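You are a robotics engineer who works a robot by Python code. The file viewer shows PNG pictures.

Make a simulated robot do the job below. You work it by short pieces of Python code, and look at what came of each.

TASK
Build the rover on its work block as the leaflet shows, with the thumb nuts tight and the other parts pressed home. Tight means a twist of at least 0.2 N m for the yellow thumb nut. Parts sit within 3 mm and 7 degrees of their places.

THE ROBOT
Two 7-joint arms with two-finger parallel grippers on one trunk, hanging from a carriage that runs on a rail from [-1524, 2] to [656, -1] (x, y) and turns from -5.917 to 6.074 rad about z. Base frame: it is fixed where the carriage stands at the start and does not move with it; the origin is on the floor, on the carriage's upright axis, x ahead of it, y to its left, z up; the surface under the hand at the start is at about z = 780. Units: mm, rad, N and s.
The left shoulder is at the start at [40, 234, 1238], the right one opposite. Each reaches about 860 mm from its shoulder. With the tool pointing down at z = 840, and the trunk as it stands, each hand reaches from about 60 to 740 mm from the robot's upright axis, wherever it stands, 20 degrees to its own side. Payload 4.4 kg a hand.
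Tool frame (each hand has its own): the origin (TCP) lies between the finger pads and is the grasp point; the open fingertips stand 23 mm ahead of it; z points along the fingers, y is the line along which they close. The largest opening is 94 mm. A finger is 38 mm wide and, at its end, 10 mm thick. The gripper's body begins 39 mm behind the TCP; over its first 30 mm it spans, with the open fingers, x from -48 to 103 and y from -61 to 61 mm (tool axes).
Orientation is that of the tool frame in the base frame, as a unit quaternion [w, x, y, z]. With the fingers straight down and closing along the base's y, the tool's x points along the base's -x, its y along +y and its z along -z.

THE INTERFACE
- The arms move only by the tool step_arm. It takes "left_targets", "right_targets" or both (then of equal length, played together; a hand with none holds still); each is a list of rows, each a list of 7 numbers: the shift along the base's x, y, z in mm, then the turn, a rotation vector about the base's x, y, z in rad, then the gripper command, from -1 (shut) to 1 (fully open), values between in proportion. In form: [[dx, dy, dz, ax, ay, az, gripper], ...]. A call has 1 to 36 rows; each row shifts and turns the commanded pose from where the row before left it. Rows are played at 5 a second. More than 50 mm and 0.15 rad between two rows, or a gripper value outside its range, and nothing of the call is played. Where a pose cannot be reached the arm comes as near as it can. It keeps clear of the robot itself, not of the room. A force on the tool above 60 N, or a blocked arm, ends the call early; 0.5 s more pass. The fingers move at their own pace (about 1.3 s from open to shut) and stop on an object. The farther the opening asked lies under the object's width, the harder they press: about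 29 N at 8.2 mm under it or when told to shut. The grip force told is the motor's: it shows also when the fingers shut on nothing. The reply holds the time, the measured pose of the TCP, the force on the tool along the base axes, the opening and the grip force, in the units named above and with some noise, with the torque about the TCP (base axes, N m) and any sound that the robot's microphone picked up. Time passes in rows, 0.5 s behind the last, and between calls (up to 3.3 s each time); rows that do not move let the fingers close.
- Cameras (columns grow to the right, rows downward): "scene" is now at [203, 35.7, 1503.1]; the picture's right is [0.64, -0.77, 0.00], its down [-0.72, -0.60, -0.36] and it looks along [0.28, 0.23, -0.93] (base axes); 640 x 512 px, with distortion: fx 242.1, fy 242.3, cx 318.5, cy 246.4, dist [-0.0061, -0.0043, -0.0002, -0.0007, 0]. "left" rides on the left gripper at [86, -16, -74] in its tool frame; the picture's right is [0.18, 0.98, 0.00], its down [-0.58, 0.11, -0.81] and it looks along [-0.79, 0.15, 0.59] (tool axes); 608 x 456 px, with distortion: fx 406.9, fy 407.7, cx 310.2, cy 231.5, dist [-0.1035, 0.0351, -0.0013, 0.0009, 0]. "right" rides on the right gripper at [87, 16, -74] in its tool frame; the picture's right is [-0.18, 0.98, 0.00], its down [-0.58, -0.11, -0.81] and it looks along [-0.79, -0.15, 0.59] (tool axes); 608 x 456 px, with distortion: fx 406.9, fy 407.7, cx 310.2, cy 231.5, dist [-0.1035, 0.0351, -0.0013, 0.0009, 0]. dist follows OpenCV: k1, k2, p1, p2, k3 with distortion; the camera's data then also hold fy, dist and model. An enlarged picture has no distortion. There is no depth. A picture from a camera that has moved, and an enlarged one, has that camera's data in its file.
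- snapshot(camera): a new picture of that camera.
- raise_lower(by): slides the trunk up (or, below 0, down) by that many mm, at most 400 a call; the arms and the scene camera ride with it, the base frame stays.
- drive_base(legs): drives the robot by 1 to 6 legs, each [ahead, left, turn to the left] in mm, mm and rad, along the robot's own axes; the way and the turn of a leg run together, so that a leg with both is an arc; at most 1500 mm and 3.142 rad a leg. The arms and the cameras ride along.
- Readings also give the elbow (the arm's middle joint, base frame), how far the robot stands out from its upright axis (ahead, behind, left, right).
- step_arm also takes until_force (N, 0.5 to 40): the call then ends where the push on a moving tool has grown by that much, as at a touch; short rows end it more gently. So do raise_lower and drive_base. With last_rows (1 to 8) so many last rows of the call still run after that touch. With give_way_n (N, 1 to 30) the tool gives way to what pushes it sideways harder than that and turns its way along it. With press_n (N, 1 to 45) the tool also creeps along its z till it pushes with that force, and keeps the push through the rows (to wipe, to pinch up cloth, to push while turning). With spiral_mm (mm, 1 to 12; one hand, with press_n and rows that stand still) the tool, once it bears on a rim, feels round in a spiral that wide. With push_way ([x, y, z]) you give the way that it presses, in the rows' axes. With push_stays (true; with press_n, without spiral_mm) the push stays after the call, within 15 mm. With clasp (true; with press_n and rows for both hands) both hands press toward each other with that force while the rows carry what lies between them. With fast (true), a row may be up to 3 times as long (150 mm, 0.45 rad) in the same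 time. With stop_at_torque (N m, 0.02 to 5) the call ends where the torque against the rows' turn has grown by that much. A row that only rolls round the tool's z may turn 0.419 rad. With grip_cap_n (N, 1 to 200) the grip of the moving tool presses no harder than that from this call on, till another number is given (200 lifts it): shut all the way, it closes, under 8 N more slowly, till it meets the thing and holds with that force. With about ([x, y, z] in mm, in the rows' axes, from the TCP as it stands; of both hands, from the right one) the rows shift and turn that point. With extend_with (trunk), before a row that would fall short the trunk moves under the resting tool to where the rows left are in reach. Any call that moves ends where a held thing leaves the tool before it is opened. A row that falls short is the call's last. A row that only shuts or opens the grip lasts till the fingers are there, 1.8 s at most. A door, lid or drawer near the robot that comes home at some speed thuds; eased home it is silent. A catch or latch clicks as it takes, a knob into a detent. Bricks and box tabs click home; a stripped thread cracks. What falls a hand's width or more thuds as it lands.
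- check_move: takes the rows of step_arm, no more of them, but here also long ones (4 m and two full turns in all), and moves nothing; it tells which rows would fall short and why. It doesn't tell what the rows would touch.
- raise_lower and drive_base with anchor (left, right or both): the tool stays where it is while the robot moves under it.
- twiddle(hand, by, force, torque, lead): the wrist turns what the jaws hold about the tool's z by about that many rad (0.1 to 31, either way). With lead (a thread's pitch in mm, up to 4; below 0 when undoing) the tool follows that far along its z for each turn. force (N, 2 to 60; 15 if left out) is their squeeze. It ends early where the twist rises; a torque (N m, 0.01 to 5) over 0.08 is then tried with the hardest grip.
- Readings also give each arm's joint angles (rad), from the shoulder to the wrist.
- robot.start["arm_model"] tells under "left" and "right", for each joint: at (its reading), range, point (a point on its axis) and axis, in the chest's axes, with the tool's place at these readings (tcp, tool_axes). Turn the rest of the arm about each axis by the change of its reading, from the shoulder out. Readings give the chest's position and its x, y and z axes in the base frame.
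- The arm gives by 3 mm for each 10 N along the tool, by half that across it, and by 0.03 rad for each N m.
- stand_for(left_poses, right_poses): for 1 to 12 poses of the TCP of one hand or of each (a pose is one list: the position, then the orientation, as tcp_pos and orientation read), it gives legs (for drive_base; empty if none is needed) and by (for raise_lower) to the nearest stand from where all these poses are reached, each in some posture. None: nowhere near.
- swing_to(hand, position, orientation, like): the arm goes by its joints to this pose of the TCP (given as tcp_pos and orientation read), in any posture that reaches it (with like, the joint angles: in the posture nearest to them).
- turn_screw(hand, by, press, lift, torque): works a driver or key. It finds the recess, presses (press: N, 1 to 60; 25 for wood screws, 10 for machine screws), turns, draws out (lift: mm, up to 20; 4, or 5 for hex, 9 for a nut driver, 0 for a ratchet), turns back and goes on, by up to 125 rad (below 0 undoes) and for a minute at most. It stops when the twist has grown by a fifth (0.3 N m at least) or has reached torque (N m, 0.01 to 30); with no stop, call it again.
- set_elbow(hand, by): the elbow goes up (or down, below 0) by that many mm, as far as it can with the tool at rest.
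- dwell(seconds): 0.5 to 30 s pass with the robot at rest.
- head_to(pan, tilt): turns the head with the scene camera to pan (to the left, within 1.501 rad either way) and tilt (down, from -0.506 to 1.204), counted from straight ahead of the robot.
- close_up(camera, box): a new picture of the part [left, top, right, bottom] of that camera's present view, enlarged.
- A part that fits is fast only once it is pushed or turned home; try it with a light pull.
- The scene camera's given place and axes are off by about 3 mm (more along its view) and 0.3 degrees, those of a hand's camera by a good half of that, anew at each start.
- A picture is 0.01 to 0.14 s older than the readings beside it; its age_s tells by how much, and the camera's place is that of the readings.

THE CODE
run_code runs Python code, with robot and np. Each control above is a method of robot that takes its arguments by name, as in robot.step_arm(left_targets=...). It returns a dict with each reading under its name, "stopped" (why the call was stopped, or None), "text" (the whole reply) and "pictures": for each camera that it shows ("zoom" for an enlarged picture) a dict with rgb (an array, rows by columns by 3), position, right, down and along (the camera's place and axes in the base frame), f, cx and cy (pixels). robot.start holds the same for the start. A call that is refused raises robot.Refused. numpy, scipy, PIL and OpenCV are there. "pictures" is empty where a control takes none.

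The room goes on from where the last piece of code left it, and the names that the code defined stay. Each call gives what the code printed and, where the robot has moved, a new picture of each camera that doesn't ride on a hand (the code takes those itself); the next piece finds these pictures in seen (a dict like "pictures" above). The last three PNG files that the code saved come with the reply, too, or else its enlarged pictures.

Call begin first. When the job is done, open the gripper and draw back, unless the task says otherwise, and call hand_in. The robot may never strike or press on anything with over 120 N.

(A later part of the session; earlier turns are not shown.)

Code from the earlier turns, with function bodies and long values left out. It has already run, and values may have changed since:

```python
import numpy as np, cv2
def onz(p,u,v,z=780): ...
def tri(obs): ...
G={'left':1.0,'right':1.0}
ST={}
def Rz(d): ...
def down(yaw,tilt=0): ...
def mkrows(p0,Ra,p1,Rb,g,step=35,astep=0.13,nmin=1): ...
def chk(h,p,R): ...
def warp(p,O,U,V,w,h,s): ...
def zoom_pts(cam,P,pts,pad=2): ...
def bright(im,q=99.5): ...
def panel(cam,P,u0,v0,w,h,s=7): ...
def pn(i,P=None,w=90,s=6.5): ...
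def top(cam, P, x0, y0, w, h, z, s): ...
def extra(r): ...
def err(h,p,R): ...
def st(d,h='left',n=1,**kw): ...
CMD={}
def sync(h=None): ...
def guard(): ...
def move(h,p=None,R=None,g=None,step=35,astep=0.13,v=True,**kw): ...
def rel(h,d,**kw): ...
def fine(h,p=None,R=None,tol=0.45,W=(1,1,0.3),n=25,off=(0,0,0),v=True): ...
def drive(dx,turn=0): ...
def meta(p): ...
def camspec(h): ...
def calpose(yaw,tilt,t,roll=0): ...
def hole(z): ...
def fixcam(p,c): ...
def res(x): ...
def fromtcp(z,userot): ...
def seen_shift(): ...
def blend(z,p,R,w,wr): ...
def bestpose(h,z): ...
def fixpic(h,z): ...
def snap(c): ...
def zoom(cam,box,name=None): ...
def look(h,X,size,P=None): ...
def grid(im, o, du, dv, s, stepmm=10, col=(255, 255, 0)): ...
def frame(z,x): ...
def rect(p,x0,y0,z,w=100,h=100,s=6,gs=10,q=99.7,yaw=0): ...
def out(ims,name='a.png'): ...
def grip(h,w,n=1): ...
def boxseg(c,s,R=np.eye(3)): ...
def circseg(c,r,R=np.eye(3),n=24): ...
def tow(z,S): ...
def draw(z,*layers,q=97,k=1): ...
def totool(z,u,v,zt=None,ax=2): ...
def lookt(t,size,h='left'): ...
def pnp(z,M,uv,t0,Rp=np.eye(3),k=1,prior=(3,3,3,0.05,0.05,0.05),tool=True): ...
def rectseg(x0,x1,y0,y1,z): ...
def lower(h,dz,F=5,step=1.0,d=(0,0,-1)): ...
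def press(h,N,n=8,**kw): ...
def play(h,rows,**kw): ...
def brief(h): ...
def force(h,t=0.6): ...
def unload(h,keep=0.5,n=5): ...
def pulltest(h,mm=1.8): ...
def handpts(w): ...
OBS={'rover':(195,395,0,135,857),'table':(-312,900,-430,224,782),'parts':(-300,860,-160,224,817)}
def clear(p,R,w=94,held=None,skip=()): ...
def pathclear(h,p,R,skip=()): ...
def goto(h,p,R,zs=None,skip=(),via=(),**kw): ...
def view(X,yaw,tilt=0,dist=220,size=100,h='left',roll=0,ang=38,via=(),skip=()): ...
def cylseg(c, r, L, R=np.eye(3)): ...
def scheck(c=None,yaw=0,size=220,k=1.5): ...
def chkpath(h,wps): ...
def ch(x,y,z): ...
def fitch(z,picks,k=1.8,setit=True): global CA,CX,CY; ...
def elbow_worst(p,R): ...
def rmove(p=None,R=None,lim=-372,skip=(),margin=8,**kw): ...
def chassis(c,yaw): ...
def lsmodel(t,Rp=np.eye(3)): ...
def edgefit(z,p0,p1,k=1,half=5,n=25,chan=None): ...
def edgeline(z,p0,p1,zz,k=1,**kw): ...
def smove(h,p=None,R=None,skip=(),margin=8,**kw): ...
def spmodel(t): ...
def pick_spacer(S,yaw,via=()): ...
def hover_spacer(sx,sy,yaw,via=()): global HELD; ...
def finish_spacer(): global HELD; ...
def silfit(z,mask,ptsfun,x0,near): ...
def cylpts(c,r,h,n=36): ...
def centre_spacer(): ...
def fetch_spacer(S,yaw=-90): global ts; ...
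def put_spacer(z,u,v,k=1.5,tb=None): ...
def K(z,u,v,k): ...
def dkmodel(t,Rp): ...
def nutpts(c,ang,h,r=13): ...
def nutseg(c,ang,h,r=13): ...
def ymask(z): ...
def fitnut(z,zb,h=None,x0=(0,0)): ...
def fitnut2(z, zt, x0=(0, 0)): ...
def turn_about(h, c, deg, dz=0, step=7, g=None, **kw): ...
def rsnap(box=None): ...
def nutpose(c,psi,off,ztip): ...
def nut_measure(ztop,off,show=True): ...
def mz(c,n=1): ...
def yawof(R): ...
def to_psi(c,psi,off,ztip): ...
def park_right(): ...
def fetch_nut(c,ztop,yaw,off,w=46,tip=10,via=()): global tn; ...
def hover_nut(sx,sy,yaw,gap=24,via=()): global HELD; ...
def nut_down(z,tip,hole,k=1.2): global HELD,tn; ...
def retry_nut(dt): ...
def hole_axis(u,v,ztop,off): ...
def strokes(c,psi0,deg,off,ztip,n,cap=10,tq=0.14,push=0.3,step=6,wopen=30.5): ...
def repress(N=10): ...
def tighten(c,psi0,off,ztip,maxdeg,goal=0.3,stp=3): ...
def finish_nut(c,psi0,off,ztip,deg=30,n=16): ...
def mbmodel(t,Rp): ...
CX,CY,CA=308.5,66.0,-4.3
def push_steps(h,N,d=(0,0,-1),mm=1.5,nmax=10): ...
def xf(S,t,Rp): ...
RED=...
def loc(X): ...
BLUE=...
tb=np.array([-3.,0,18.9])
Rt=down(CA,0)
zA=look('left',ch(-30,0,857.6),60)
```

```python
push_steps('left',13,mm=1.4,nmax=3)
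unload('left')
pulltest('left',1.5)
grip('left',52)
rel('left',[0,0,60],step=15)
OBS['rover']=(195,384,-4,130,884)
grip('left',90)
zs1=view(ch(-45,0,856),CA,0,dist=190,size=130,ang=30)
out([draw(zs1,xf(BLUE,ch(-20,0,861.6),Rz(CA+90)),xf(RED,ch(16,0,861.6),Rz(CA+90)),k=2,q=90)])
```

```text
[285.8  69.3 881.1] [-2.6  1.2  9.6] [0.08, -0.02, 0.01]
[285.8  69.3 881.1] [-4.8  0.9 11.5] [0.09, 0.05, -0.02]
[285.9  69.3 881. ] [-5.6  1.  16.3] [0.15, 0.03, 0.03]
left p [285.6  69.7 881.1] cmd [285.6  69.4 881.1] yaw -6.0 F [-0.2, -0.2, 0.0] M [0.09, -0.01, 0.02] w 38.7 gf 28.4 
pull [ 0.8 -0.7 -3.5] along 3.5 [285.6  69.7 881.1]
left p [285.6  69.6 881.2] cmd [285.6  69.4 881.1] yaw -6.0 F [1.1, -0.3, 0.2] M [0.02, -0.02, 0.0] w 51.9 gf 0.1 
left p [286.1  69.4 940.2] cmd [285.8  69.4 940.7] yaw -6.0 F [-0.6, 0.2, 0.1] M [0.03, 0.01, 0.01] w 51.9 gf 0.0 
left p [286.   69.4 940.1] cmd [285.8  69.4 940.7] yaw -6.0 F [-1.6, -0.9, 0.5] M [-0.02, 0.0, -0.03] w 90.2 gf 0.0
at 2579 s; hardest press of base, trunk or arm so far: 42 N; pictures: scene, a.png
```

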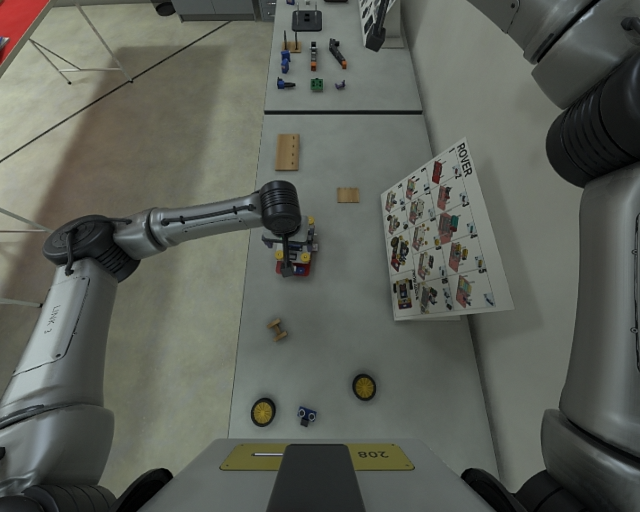

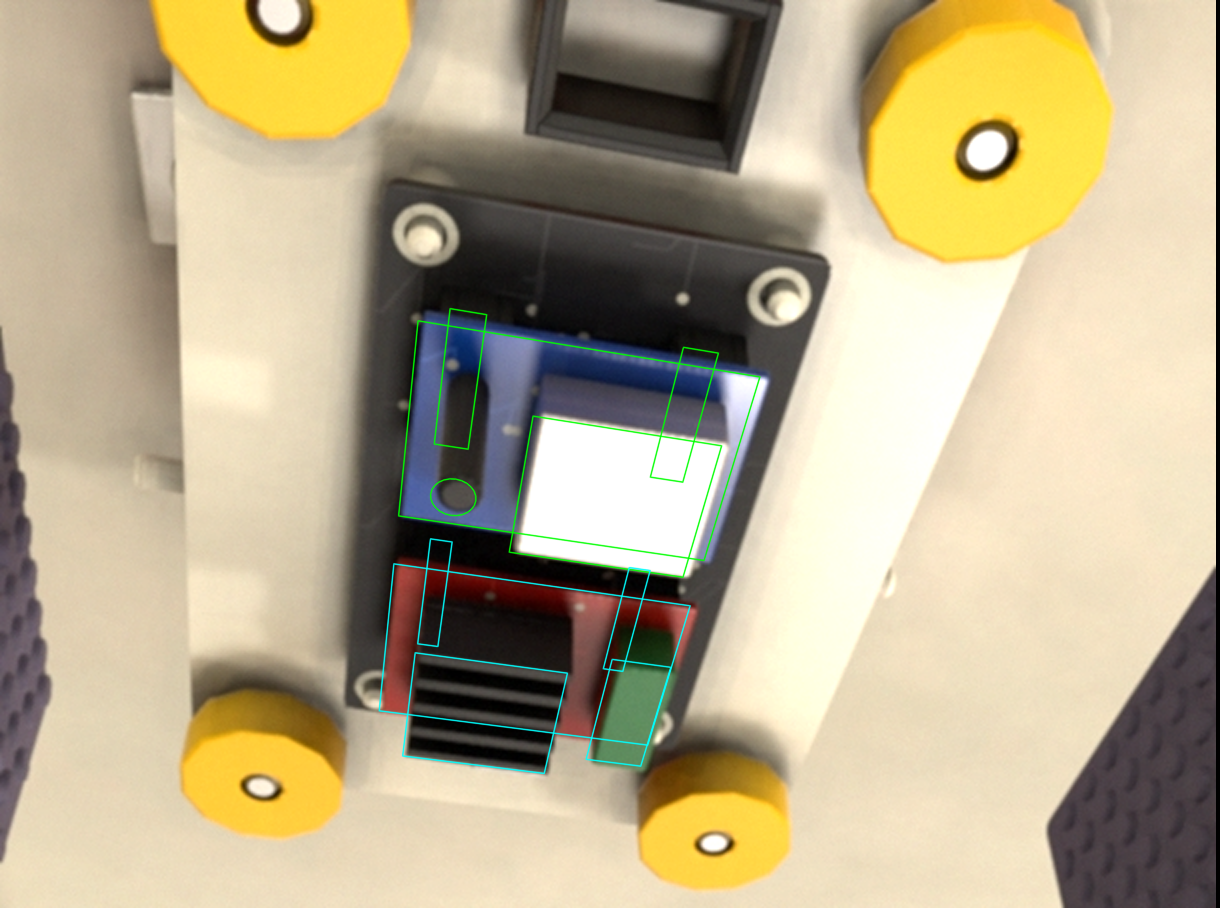

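```python
Xk=ch(-62,0,852)
zk1=view(Xk,CA,0,dist=190,size=60,ang=30)
zk2=view(Xk,CA-90,0,dist=190,size=60,ang=30)
out([draw(zk1,k=1.5,q=80),draw(zk2,k=1.5,q=80)])
```

```text
at 2583 s; hardest press of base, trunk or arm so far: 42 N; pictures: scene, a.png
```

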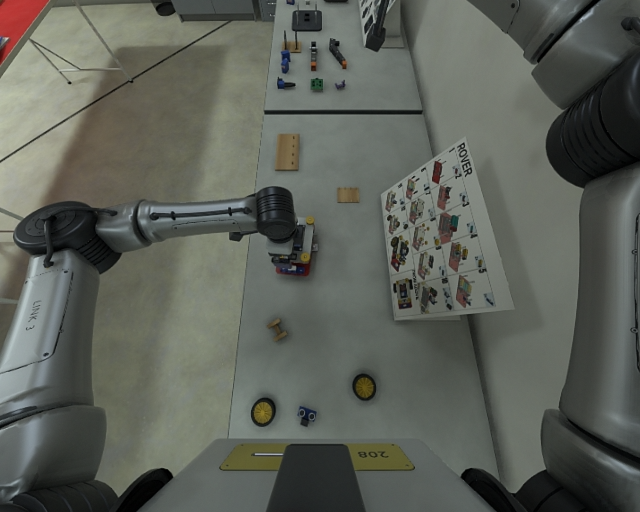

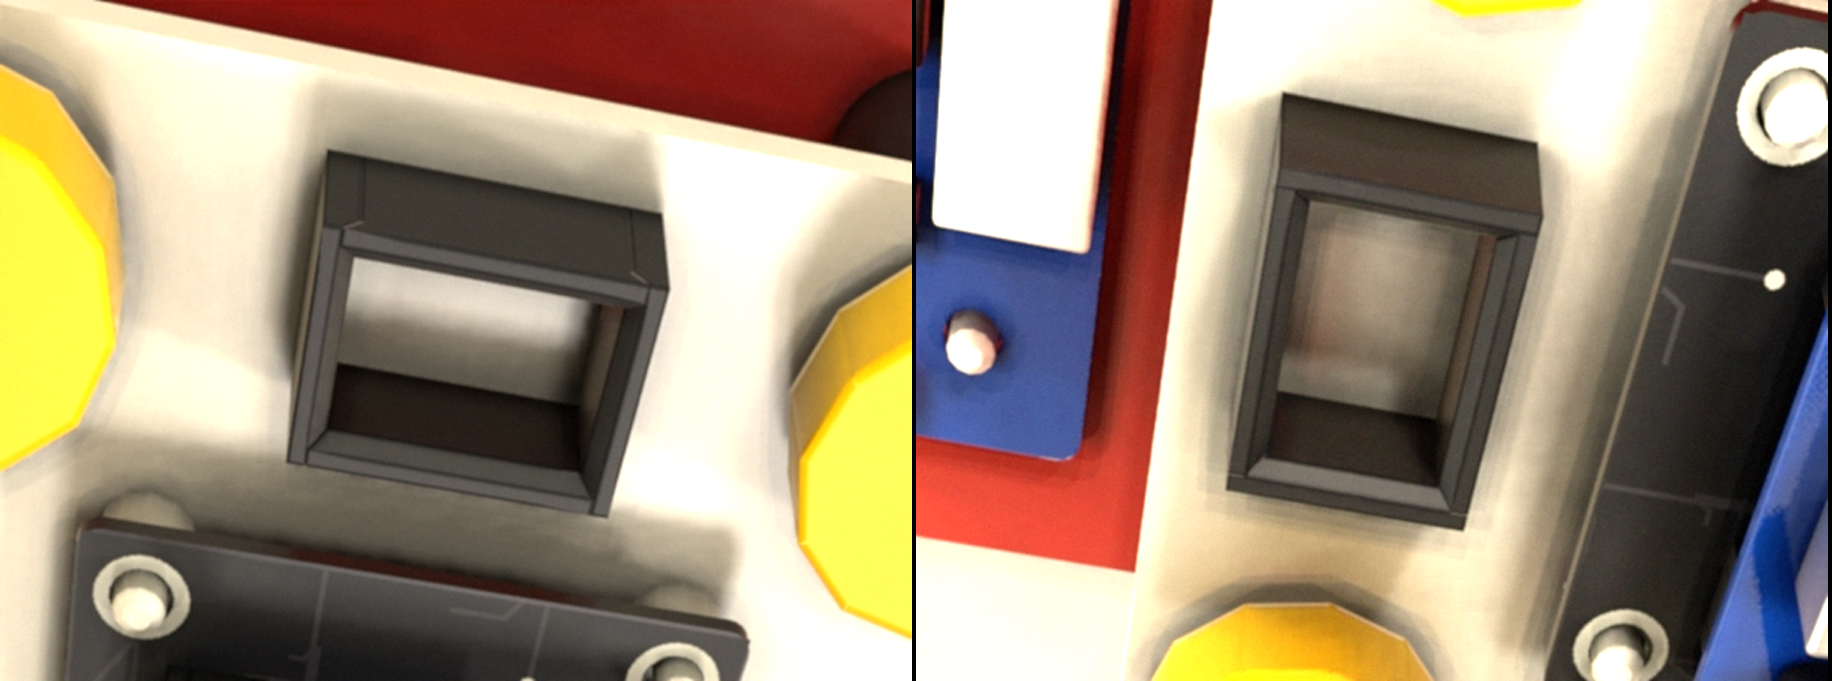

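```python
pp={'FL':((325,226),(1228,490)),'FR':((668,291),(1277,170)),'RR':((608,517),(1542,215)),'RL':((288,462),(1464,530)),'FRbase':((661,214),(1283,93)),'iRL':((327,430),(1441,488)),'iRR':((582,472),(1497,236))}
for k,(u1,u2) in pp.items():
    X,e=tri([K(zk1,*u1,1.5),K(zk2,u2[0]-916,u2[1],1.5)]); print(k,loc(X).round(1),e)
move('left',[250,120,1000],down(0,0))
drive(-380)
Xs=np.array([-154,31,790.])
zs1=view(Xs,0,0,dist=190,size=90,ang=30)
zs2=view(Xs,-90,0,dist=190,size=90,ang=30)
out([draw(zs1,k=1.5),draw(zs2,k=1.5)])
```

```text
FL [-70.6 -10.5 855.5] [0.07, 0.07]
FR [-70.7  12.8 855.8] [0.04, 0.04]
RR [-53.1  12.9 855.3] [0.02, 0.02]
RL [-53.2 -10.6 855.3] [0.06, 0.06]
FRbase [-70.6  12.9 845.5] [0.0, 0.0]
iRL [-55.4  -8.2 854.3] [0.12, 0.12]
iRR [-55.6  10.4 854.1] [0.0, 0.0]
left p [ 250.1  119.4 1001.3] cmd [ 250.   119.9 1000.2] yaw 0.3 F [0.3, 0.4, -0.2] M [0.0, -0.03, -0.06] w 90.2 gf 0.1 
robot [-573.4, 1.2, 1242.0] [-573.6, -1.5, -0.003] [820.0, 94.0, 501.0, 367.0] None
at 2594 s; hardest press of base, trunk or arm so far: 42 N; pictures: scene, a.png
```

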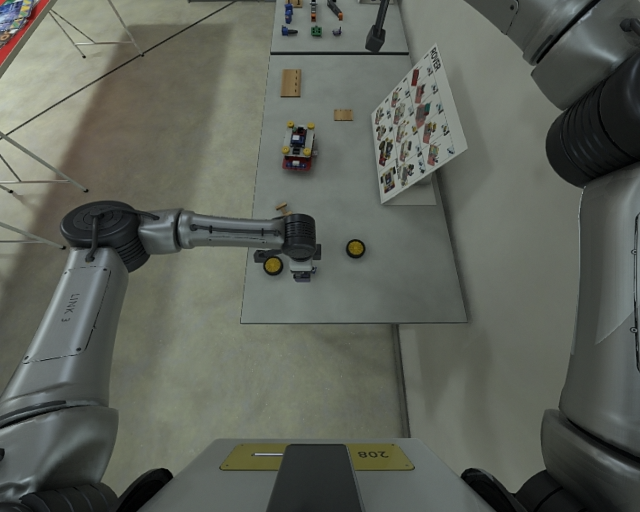

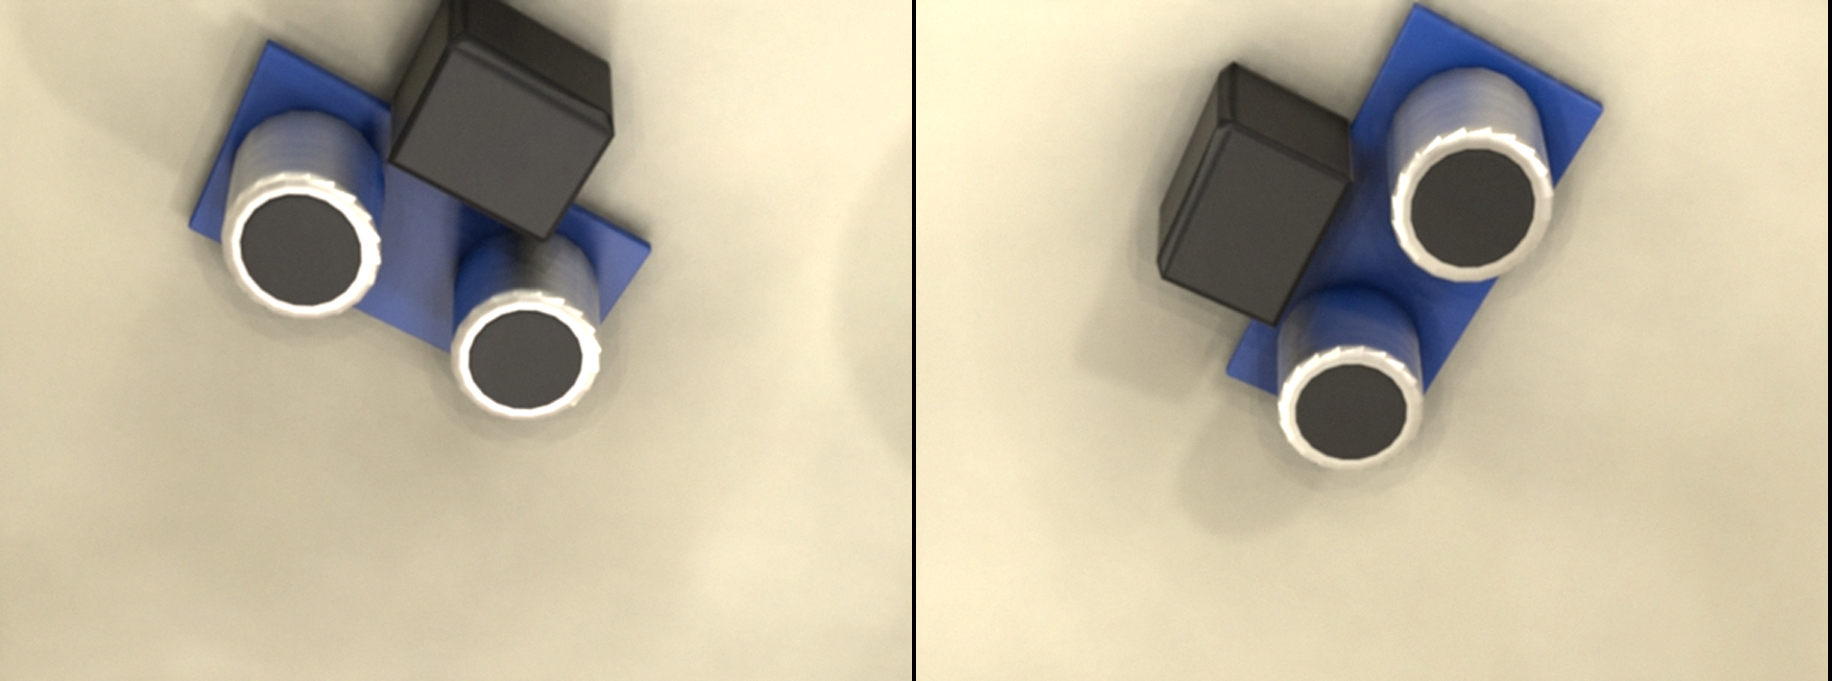

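```python
pp={'P1':((268,44),(1226,372)),'P2':((651,249),(1415,8)),'E1':((301,249),(1351,411)),'E2':((525,359),(1472,207)),'F1':((391,160),(1275,324)),'F2':((544,240),(1352,181)),'F3':((612,137),(1235,122)),'F4':((452,50),(1165,277)),'F3b':((609,63),(1235,63))}
W={}
for k,(u1,u2) in pp.items():
    W[k],e=tri([K(zs1,*u1,1.5),K(zs2,u2[0]-916,u2[1],1.5)]); print(k,W[k].round(1),e)
zp=(W['P1'][2]+W['P2'][2])/2
W['P4']=onz(*K(zs1,189,226,1.5),zp); W['P3']=onz(*K(zs2,1603-916,108,1.5),zp)
ex=W['P2']-W['P1']+W['P3']-W['P4']; sa=np.degrees(np.arctan2(ex[1],ex[0]))-90
ex=W['E2']-W['E1']; print(sa,np.degrees(np.arctan2(ex[1],ex[0]))-90)
sc=(W['P1']+W['P2']+W['P3']+W['P4'])/4; sc[2]=780; print(sc)
for k in W: print(k,(Rz(-sa)@(W[k]-sc)).round(1))
```

```text
P1 [-167.2    9.6  783.3] [0.0, 0.0]
P2 [-153.8   52.4  783.7] [0.04, 0.04]
E1 [-153.5   15.1  794.9] [0.0, 0.0]
E2 [-145.6   40.   795.1] [0.06, 0.06]
F1 [-163.    22.7  792.8] [0.05, 0.05]
F2 [-157.6   39.3  792.7] [0.06, 0.06]
F3 [-169.6   43.3  793.4] [0.05, 0.05]
F4 [-174.9   26.6  794. ] [0.01, 0.01]
F3b [-170.4   43.2  781.1] [0.31, 0.31]
-17.62569002832393 -17.406197256569016
[-150.305   27.878  780.   ]
P1 [-10.6 -22.5   3.3]
P2 [-10.7  22.3   3.7]
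E1 [  0.9 -13.2  14.9]
E2 [ 0.8 13.  15.1]
F1 [-10.5  -8.8  12.8]
F2 [-10.4   8.7  12.7]
F3 [-23.1   8.9  13.4]
F4 [-23.   -8.6  14. ]
F3b [-23.8   8.5   1.1]
P4 [ 10.6 -22.6   3.5]
P3 [10.7 22.8  3.5]
at 2594 s; hardest press of base, trunk or arm so far: 42 N; pictures: none, as the robot has not moved
```

```python
SON=rectseg(-10.6,10.6,-22.5,22.5,2.5)+circseg([0.8,-13,14.3],8)+circseg([0.8,13,14.3],8)+rectseg(-24.5,-10.5,-9,9,12)+rectseg(-24.5,-10.5,-9,9,0)
for x in(-24.5,-10.5):
    for y in(-9,9): SON.append((np.array([x,y,0.]),np.array([x,y,12.])))
Rs=Rz(sa); Rsp=down(sa-180,-10)
psp=sc+Rs@[28.4,0,1.3]-Rsp@[19,0,23]; print(psp)
ts=Rsp.T@(sc-psp); Rts=Rsp.T@Rs; print(ts,Rts)
Ri=Rz(CA)@np.array([[0,0,-1.],[0,1,0],[1,0,0]]); print(np.linalg.det(Ri))
Xi=ch(-56,0.8,844.5+24.5)
Rsi=Ri@Rts.T; psi=Xi-Rsi@ts; print(psi,Rsi,down(CA-180,80))
def rows_to(h,poses):
    rows=[];p,R=CMD[h]['p'],CMD[h]['R']
    for p2,R2 in poses:
        rows+=mkrows(p,R,np.array(p2,float),R2,G[h],4000,12); p,R=np.array(p2,float),R2
    return rows
print(robot.check_move(left_targets=rows_to('left',[(psp+[0,0,130],down(-140,0)),(psp+[0,0,100],Rsp),(psp,Rsp),(psp+[0,0,160],Rsp),([0,60,980],down(CA-180,35)),(psi+[0,0,60],Rsi),(psi,Rsi)]))['text'])
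print(ST['left_joints'] if 'left_joints' in ST else ST.keys())
```

```text
[-137.265   23.735  807.25 ]
[-8.743  0.    29.212] [[ 0.985  0.    -0.174]
 [-0.    -1.     0.   ]
 [-0.174  0.    -0.985]]
1.0
[226.324  75.412 882.683] [[ 0.173 -0.102  0.98 ]
 [-0.018 -0.995 -0.101]
 [ 0.985 -0.    -0.174]] [[ 0.173 -0.102  0.98 ]
 [-0.018 -0.995 -0.101]
 [ 0.985  0.    -0.174]]
every row is in reach
dict_keys(['stopped', 'text', 'time_s', 'left_tcp_pos', 'left_orientation', 'left_wrist_force', 'left_mean force', 'left_moment', 'left_width', 'left_grip_force', 'left_joint angles', 'left_elbow', 'right_tcp_pos', 'right_orientation', 'right_wrist_force', 'right_mean force', 'right_moment', 'right_width', 'right_grip_force', 'right_joint angles', 'right_elbow', 'trunk travel left (down, up)', 'robot x, y, heading', 'stands out', 'chest position', 'chest axes', 'head pan, tilt', "right joints allow a turn about the tool's z of", 'the right forearm leant on something, up to 47 N', 'hardest press of base, trunk or arm so far', 'stops so far', 'stopped in row 13 (right hand)', "left joints allow a turn about the tool's z of", 'stopped in row 7 (left hand)', 'heard', 'stopped in row 8 (left hand)', 'stopped in row 13 (left hand)', 'stopped in row 11 (left hand)', 'stopped in row 17 (left hand)', 'stopped in row 16 (left hand)', 'stopped in row 21 (left hand)', 'stopped in row 15 (left hand)', 'stopped in row 18 (left hand)', 'left hand out of reach, approached as far as the arm can', 'stopped in row 4 (left hand)', 'stopped in row 24 (left hand)', 'stopped in row 28 (left hand)', 'stopped in row 30 (left hand)', 'stopped in row 6 (left hand)', 'stopped in row 26 (left hand)', 'stopped in row 20 (left hand)', 'stopped in row 3 (left hand)', 'stopped in row 14 (left hand)', 'stopped in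 row 5 (left hand)', 'stopped in row 23 (left hand)', 'stopped in row 26 (right hand)', 'stopped in row 14 (right hand)', 'stopped in row 19 (left hand)'])
at 2594 s; hardest press of base, trunk or arm so far: 42 N; pictures: scene
```

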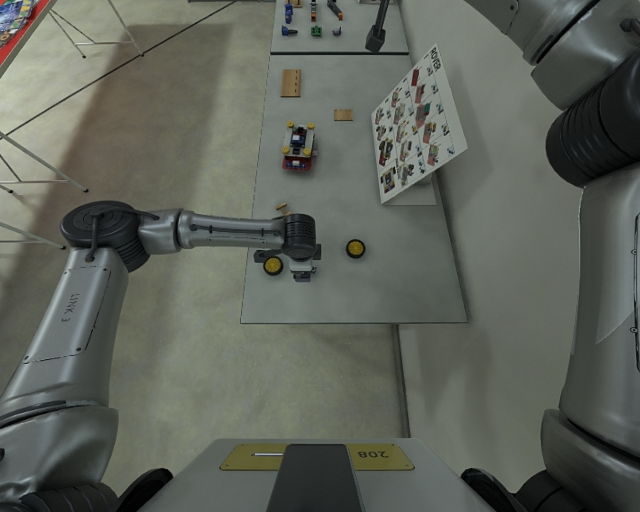

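```python
grip('left',56)
smove('left',psp+[0,0,130],down(-140,0))
smove('left',psp+[0,0,70],Rsp)
move('left',psp+[0,0,12],Rsp,step=10,until_force=3)
z1=look('left',sc+Rs@[-5,0,8],90)
out([draw(z1,xf(SON,sc,Rs),k=2)])
```

```text
left p [-154.4   38.4  880.8] cmd [-155.    38.   880.9] yaw -90.2 F [0.2, -0.1, 0.1] M [-0.05, 0.03, 0.02] w 55.9 gf 0.2 
left p [-138.1   25.8  938.1] cmd [-137.5   24.3  937.5] yaw -140.1 F [0.4, -0.5, -0.3] M [-0.05, 0.03, 0.0] w 55.9 gf 0.0 
left p [-137.9   23.6  877.6] cmd [-137.4   23.7  877.3] yaw 162.2 F [0.5, 1.0, 0.3] M [-0.01, 0.01, 0.01] w 55.9 gf 0.1 
left p [-137.2   24.8  820.6] cmd [-137.3   23.9  819.5] yaw 162.3 F [0.7, 0.6, -0.2] M [0.0, 0.0, 0.0] w 55.9 gf 0.0
at 2602 s; hardest press of base, trunk or arm so far: 42 N; pictures: scene, a.png
```

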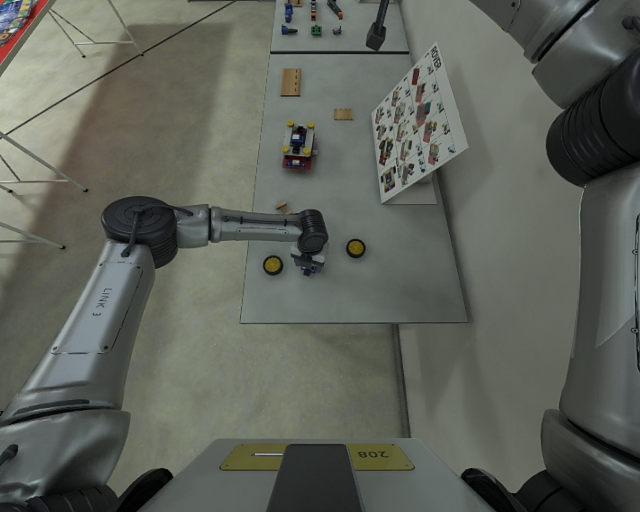

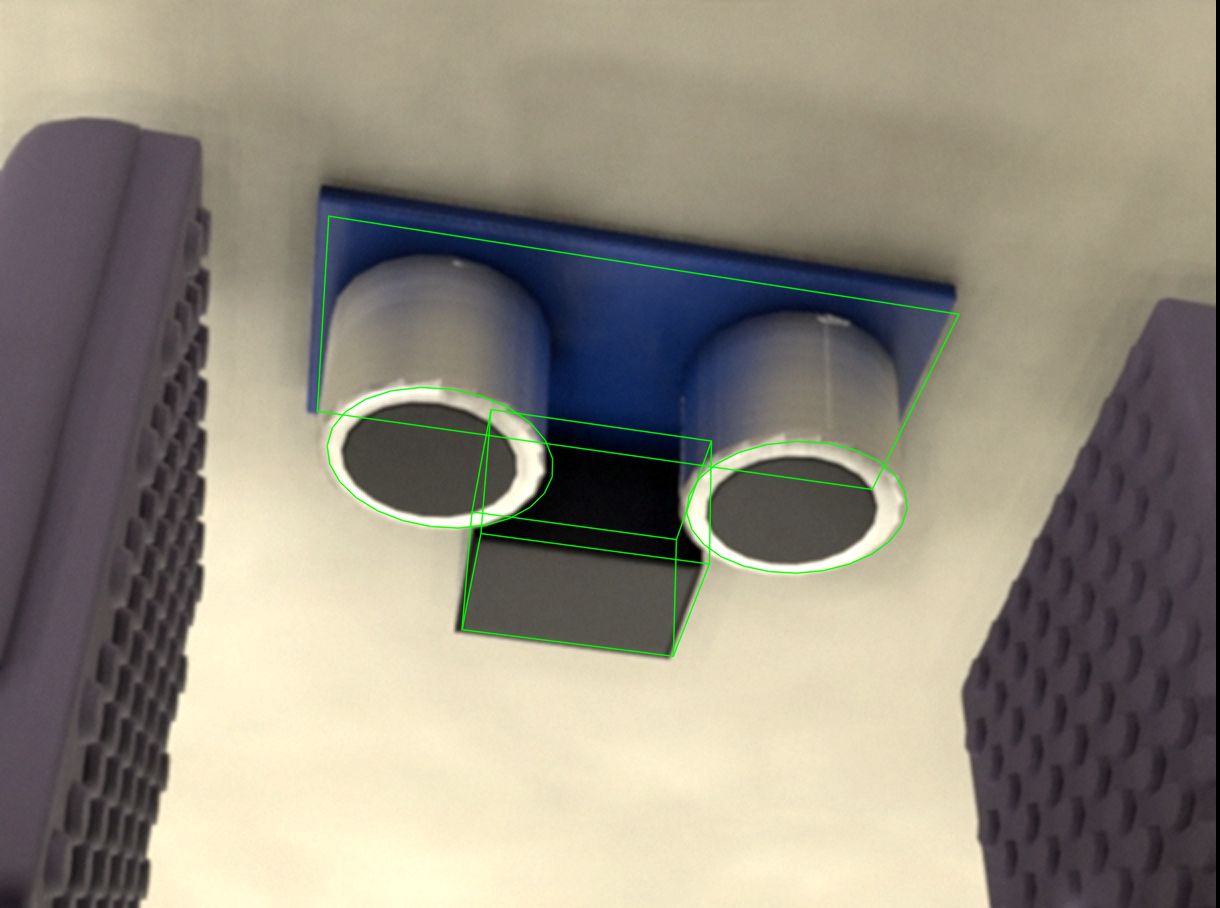

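```python
move('left',psp+[0,0,3],Rsp,step=3,until_force=3)
lower('left',7,F=2.5,step=0.7)
print(force('left'))
```

```text
left p [-139.6   24.7  810.5] cmd [-137.7   23.9  810.3] yaw 162.3 F [-0.1, 0.8, 0.3] M [0.01, -0.01, 0.0] w 55.9 gf 0.1 
  >> stopped in row 8 (left hand): the force on the tool changed by as much as was asked; the commanded pose now lies on the row's line, as far along as the tool got
left p [-138.8   24.8  805.3] cmd [-137.7   23.9  805.3] yaw 162.3 F [-0.2, -0.1, 0.5] M [-0.02, -0.04, -0.01] w 55.9 gf 0.2 
[ 0.2 -0.3  0.1]
at 2605 s; hardest press of base, trunk or arm so far: 42 N; pictures: scene
```

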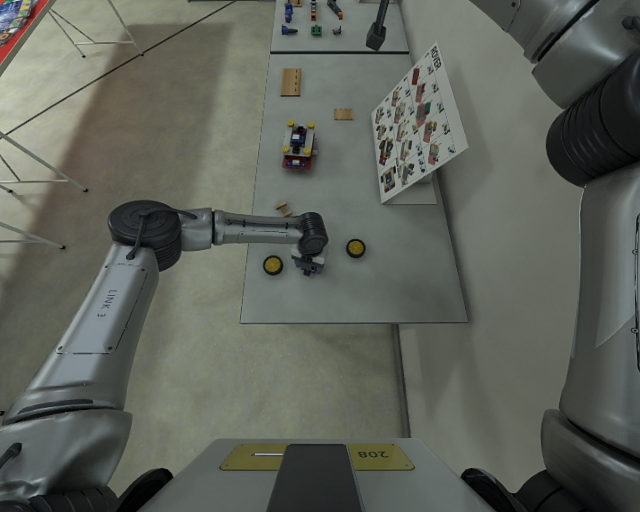

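```python
rel('left',[0.5,-0.4,1.3])
grip('left',0)
print(force('left'))
z1=lookt(ts+Rts@[-5,0,8],80); P=z1
a=draw(z1,xf(SON,P['tcp']+P['Rt']@ts,P['Rt']@Rts),k=1.5)
rel('left',[0,0,15],step=5)
z1=lookt(ts+Rts@[-5,0,8],80); P=z1
out([a,draw(z1,xf(SON,P['tcp']+P['Rt']@ts,P['Rt']@Rts),k=1.5)])
```

```text
left p [-136.9   24.7  807.7] cmd [-137.1   23.8  806.9] yaw 162.3 F [0.5, 0.1, -1.3] M [0.0, 0.01, -0.01] w 55.9 gf 0.0 
left p [-136.1   22.9  806.9] cmd [-136.9   23.6  806.9] yaw 162.3 F [0.8, 0.1, 0.2] M [-0.02, -0.01, 0.03] w 40.4 gf 28.7 
[ 0.   0.4 -0.9]
left p [-137.2   23.6  821.7] cmd [-136.9   23.6  821.9] yaw 162.3 F [-0.5, 0.2, 0.0] M [-0.01, 0.02, 0.01] w 40.4 gf 28.8
at 2609 s; hardest press of base, trunk or arm so far: 42 N; pictures: scene, a.png
```

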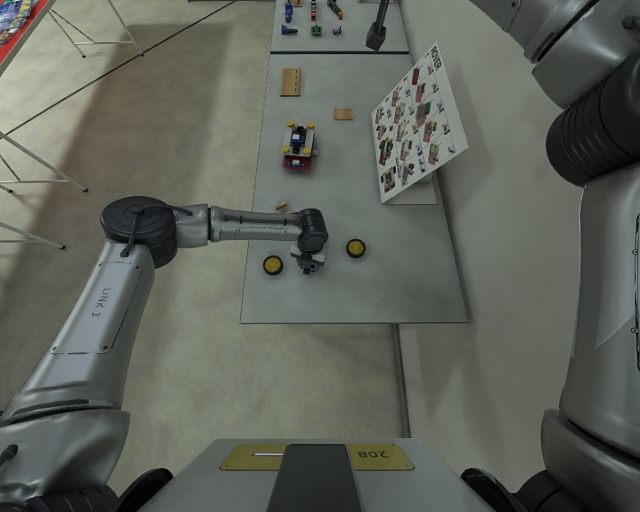

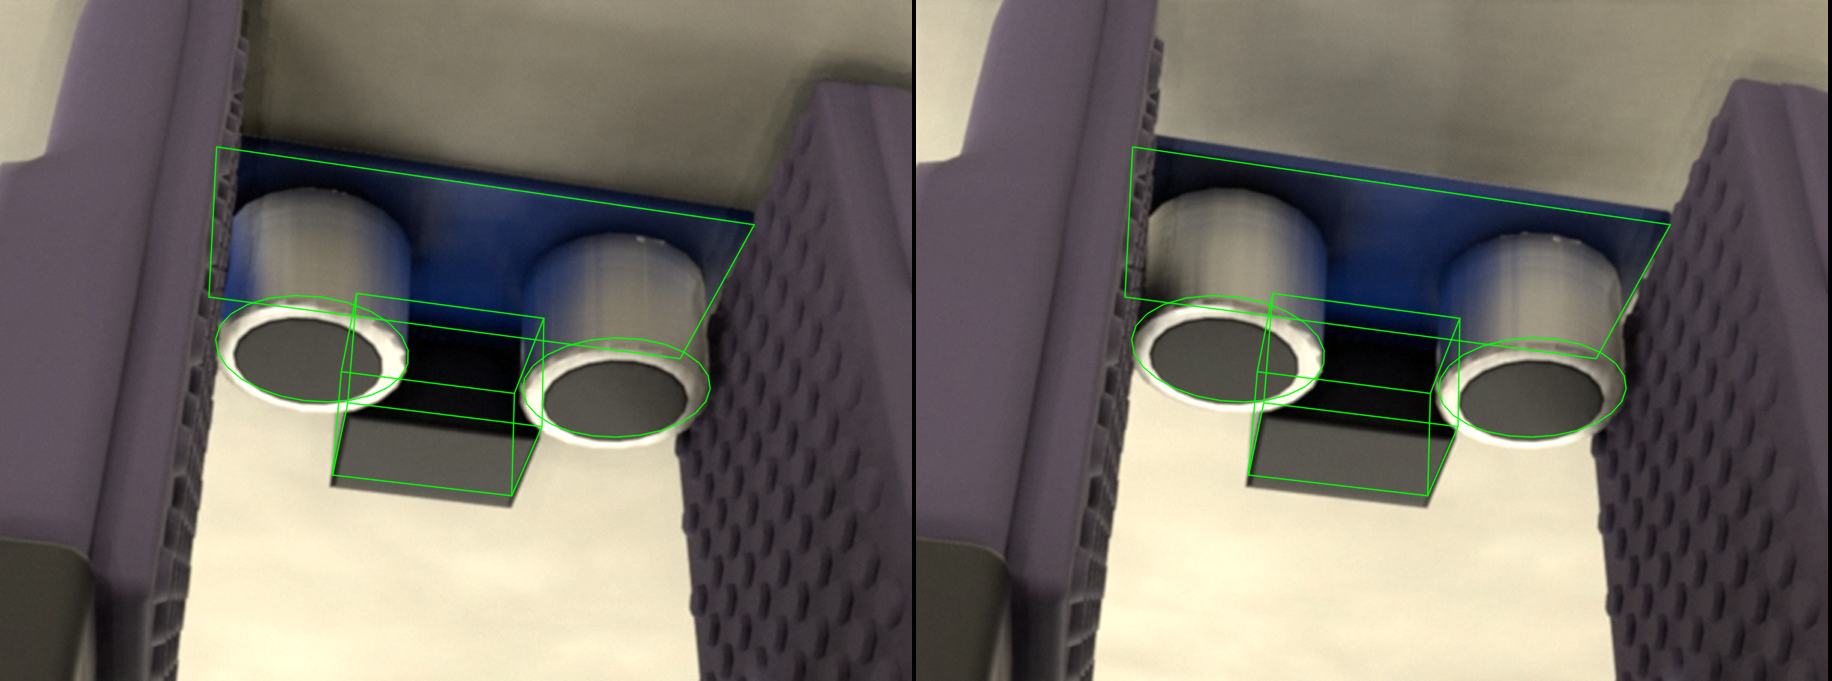

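```python
ts=ts+Rts@np.array([-0.6,0,0.7])
Rsi=Ri@Rts.T; psi=Xi-Rsi@ts
HELD=np.array([ts+Rts@a for a,b in SON])
rel('left',[0,0,140],step=25)
smove('left',[-130,60,990],down(CA-180,35))
smove('left',[-100,90,990],Rsi)
drive(100)
smove('left',psi+[0,0,60],Rsi)
print(ST['left_joint angles'],ST['left_elbow'])
move('left',psi+[0,0,25],Rsi,step=8,until_force=3)
def sockmodel(dx=0,dy=0):
    S=rectseg(-8.7,8.7,-11.7,11.7,855)+rectseg(-6.2,6.2,-9.3,9.3,853.8)+rectseg(-8.7,8.7,-11.7,11.7,844.8)
    return xf(S,ch(-62+dx,0.8+dy,0),Rz(CA))
z1=look('left',ch(-64,0,868),90); P=z1
out([draw(z1,xf(SON,P['tcp']+P['Rt']@ts,P['Rt']@Rts),sockmodel(),k=2)])
```

```text
left p [-136.3   23.8  962.7] cmd [-136.8   23.7  962. ] yaw 162.3 F [0.6, -0.1, -0.2] M [-0.02, -0.01, -0.01] w 40.4 gf 29.3 
left p [-131.3   60.1  990.1] cmd [-130.2   60.   990. ] yaw 174.1 F [-0.1, 0.2, -0.1] M [-0.01, 0.0, -0.01] w 40.4 gf 29.1 
left p [-99.6  90.3 990.1] cmd [-99.9  90.  990. ] yaw 174.0 F [0.6, 0.4, -0.6] M [-0.03, 0.01, 0.0] w 40.4 gf 29.8 
robot [-473.0, 1.0, 1242.5] [-475.2, 2.3, -0.002] [820.0, 94.0, 472.0, 367.0] None
left p [227.8  73.3 942.8] cmd [227.5  74.2 943. ] yaw 173.9 F [0.1, -0.2, -0.1] M [0.01, 0.0, 0.02] w 40.4 gf 29.5 
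[1.361, 0.304, -2.068, 1.337, -0.26, -1.007, -0.983] [-77.4, 317.0, 1153.6]
left p [225.8  74.8 908.6] cmd [226.6  75.1 908.4] yaw 174.4 F [0.4, 0.1, 0.0] M [0.0, 0.01, -0.01] w 40.4 gf 28.7
at 2620 s; hardest press of base, trunk or arm so far: 42 N; pictures: scene, a.png
```

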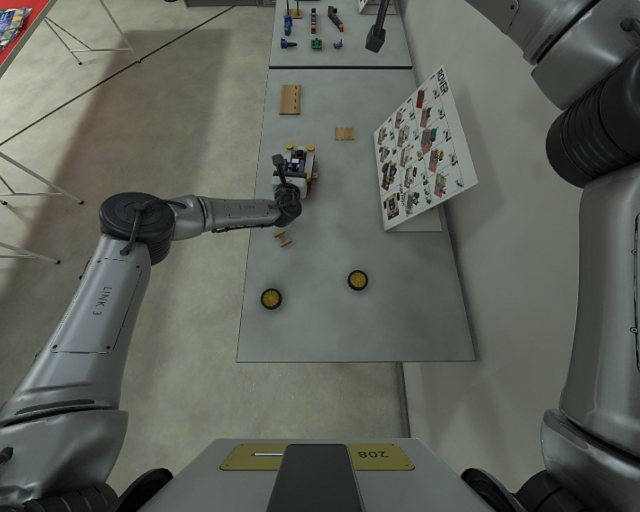

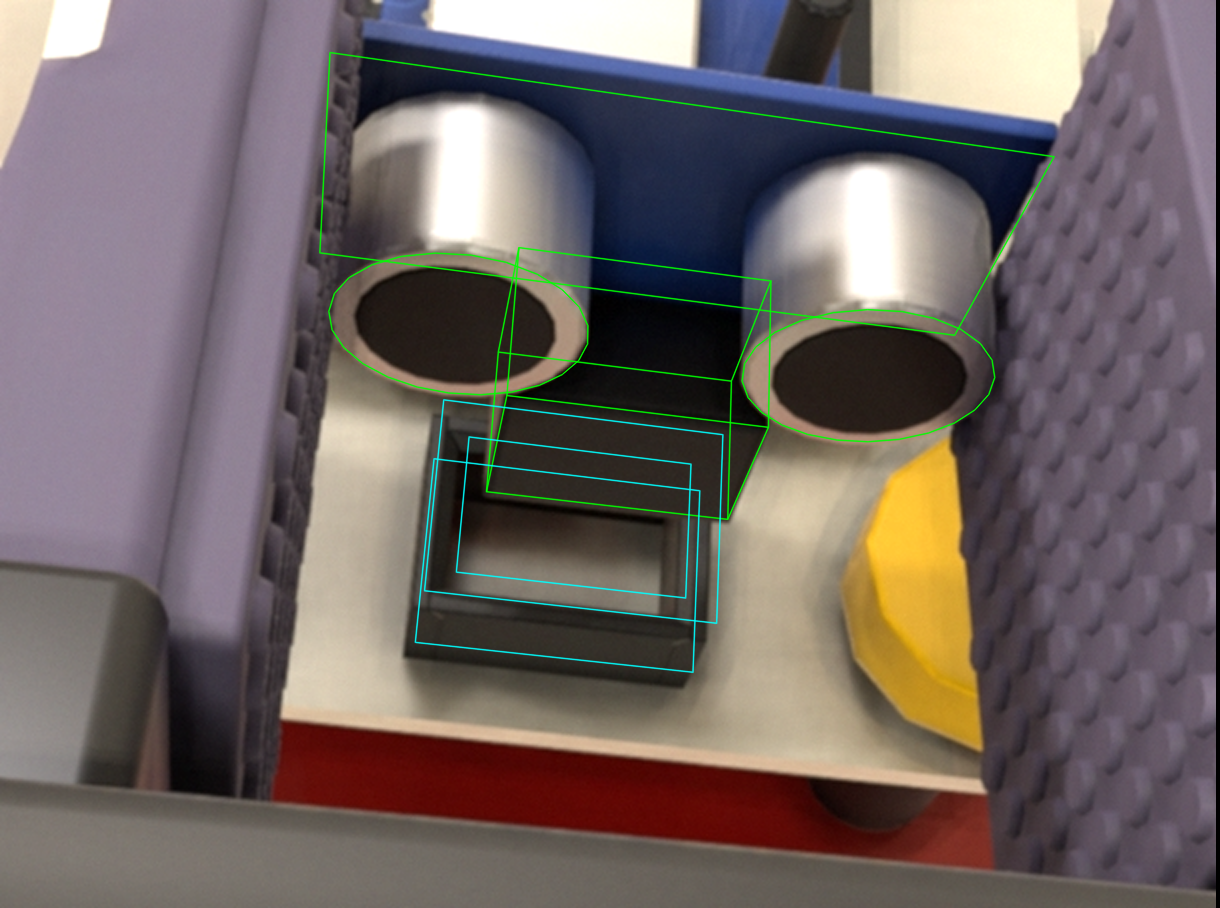

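```python
print([loc(onz(*K(z1,u,v,2),zz)).round(1) for u,v,zz in [(403,657,844.8),(684,686,844.8),(413,604,855),(706,637,855),(431,414,855)]])
def foot(p,R): return loc(p+R@(ts+Rts@[-24.5,0,6]))
print(foot(z1['tcp'],z1['Rt']),foot(CMD['left']['p'],CMD['left']['R']))
move('left',CMD['left']['p']+Rz(CA)@[-0.8,0.9,-13],step=3,until_force=3)
z1=look('left',ch(-64,0,858),60); P=z1
out([draw(z1,k=2,q=70)])
```

```text
[array([-72.2,  13.3, 844.8]), array([-72.1, -10.2, 844.8]), array([-72. ,  13.2, 855. ]), array([-72. , -10.1, 855. ]), array([-54.8,  13.4, 855. ])]
[-62.879   0.215 869.324] [-62.462   0.568 869.597]
left p [224.1  76.4 894.1] cmd [225.4  76.2 895. ] yaw 174.3 F [-0.4, 0.6, -0.1] M [-0.03, 0.03, 0.0] w 40.4 gf 28.7
at 2621 s; hardest press of base, trunk or arm so far: 42 N; pictures: scene, a.png
```

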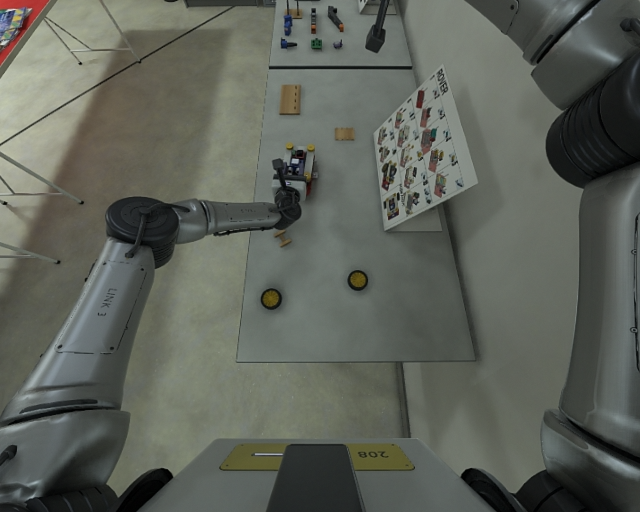

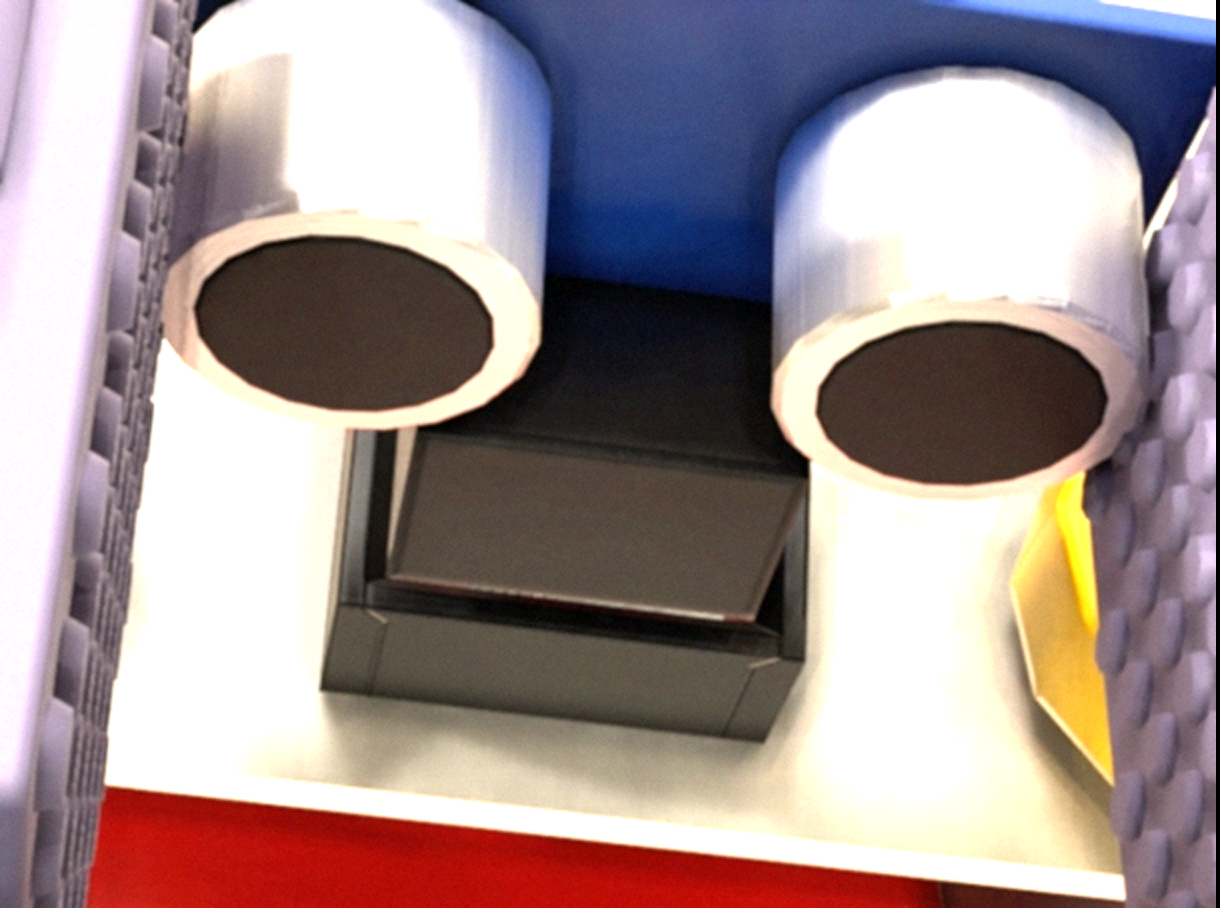

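```python
print('sock',[loc(onz(*K(z1,u,v,2),zz)).round(1) for u,v,zz in [(338,604,855),(803,659,855),(320,690,844.8),(765,742,844.8)]])
zf=foot(z1['tcp'],z1['Rt'])[2]; print(foot(z1['tcp'],z1['Rt']))
print('foot',[loc(onz(*K(z1,u,v,2),zf+0.5)).round(1) for u,v in [(386,580),(754,623)]], z1['position'])
```

```text
sock [array([-72.4,  12.6, 855. ]), array([-72.4, -10.7, 855. ]), array([-72.3,  12.6, 844.8]), array([-72.3, -10.9, 844.8])]
[-64.568   1.248 855.697]
foot [array([-71.4,  10.4, 856.2]), array([-71.4,  -7.9, 856.2])] [168.289  99.012 992.397]
at 2621 s; hardest press of base, trunk or arm so far: 42 N; pictures: none, as the robot has not moved
```

```python
rel('left',Rz(CA)@[1.2,-0.3,0])
push_steps('left',4,mm=1.3,nmax=11)
z1=look('left',ch(-64,0,858),70); P=z1
out([draw(z1,xf(SON,P['tcp']+P['Rt']@ts,P['Rt']@Rts),k=2,q=70)])
```

```text
left p [227.4  75.3 894.4] cmd [226.7  75.7 894.9] yaw 174.4 F [0.2, -0.1, 0.9] M [-0.03, 0.03, 0.01] w 40.4 gf 29.4 
[227.   76.4 892.5] [ 0.3 -0.2  0.2] [-0.01, -0.02, 0.0]
[227.   76.2 891. ] [-0.5 -0.1  0.5] [0.0, 0.0, -0.01]
[226.6  76.3 890.9] [0.5 0.2 0.5] [-0.02, 0.05, 0.01]
[226.6  75.1 888.8] [ 1.5 -3.1  1.7] [-0.03, -0.06, -0.08]
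[226.7  74.9 888.8] [ 2.1 -2.1  0.5] [-0.05, -0.06, -0.03]
[226.4  76.  886.9] [ 1.  -0.7  0.8] [-0.01, -0.08, -0.02]
[225.7  76.1 886. ] [ 1.3 -0.7 -0.7] [-0.04, -0.06, -0.03]
[226.8  75.4 884.5] [2.2 0.3 0. ] [-0.02, -0.05, -0.05]
[227.1  76.3 883.2] [ 1.3 -0.1 -0.2] [-0.03, -0.03, -0.03]
  >> heard: snap
[226.4  75.4 882.5] [ 0.6 -0.6 -1.8] [0.01, -0.07, -0.03]
[226.   75.4 882.5] [-0.6 -0.1  3.5] [0.03, -0.09, 0.02]
at 2635 s; hardest press of base, trunk or arm so far: 42 N; pictures: scene, a.png
```

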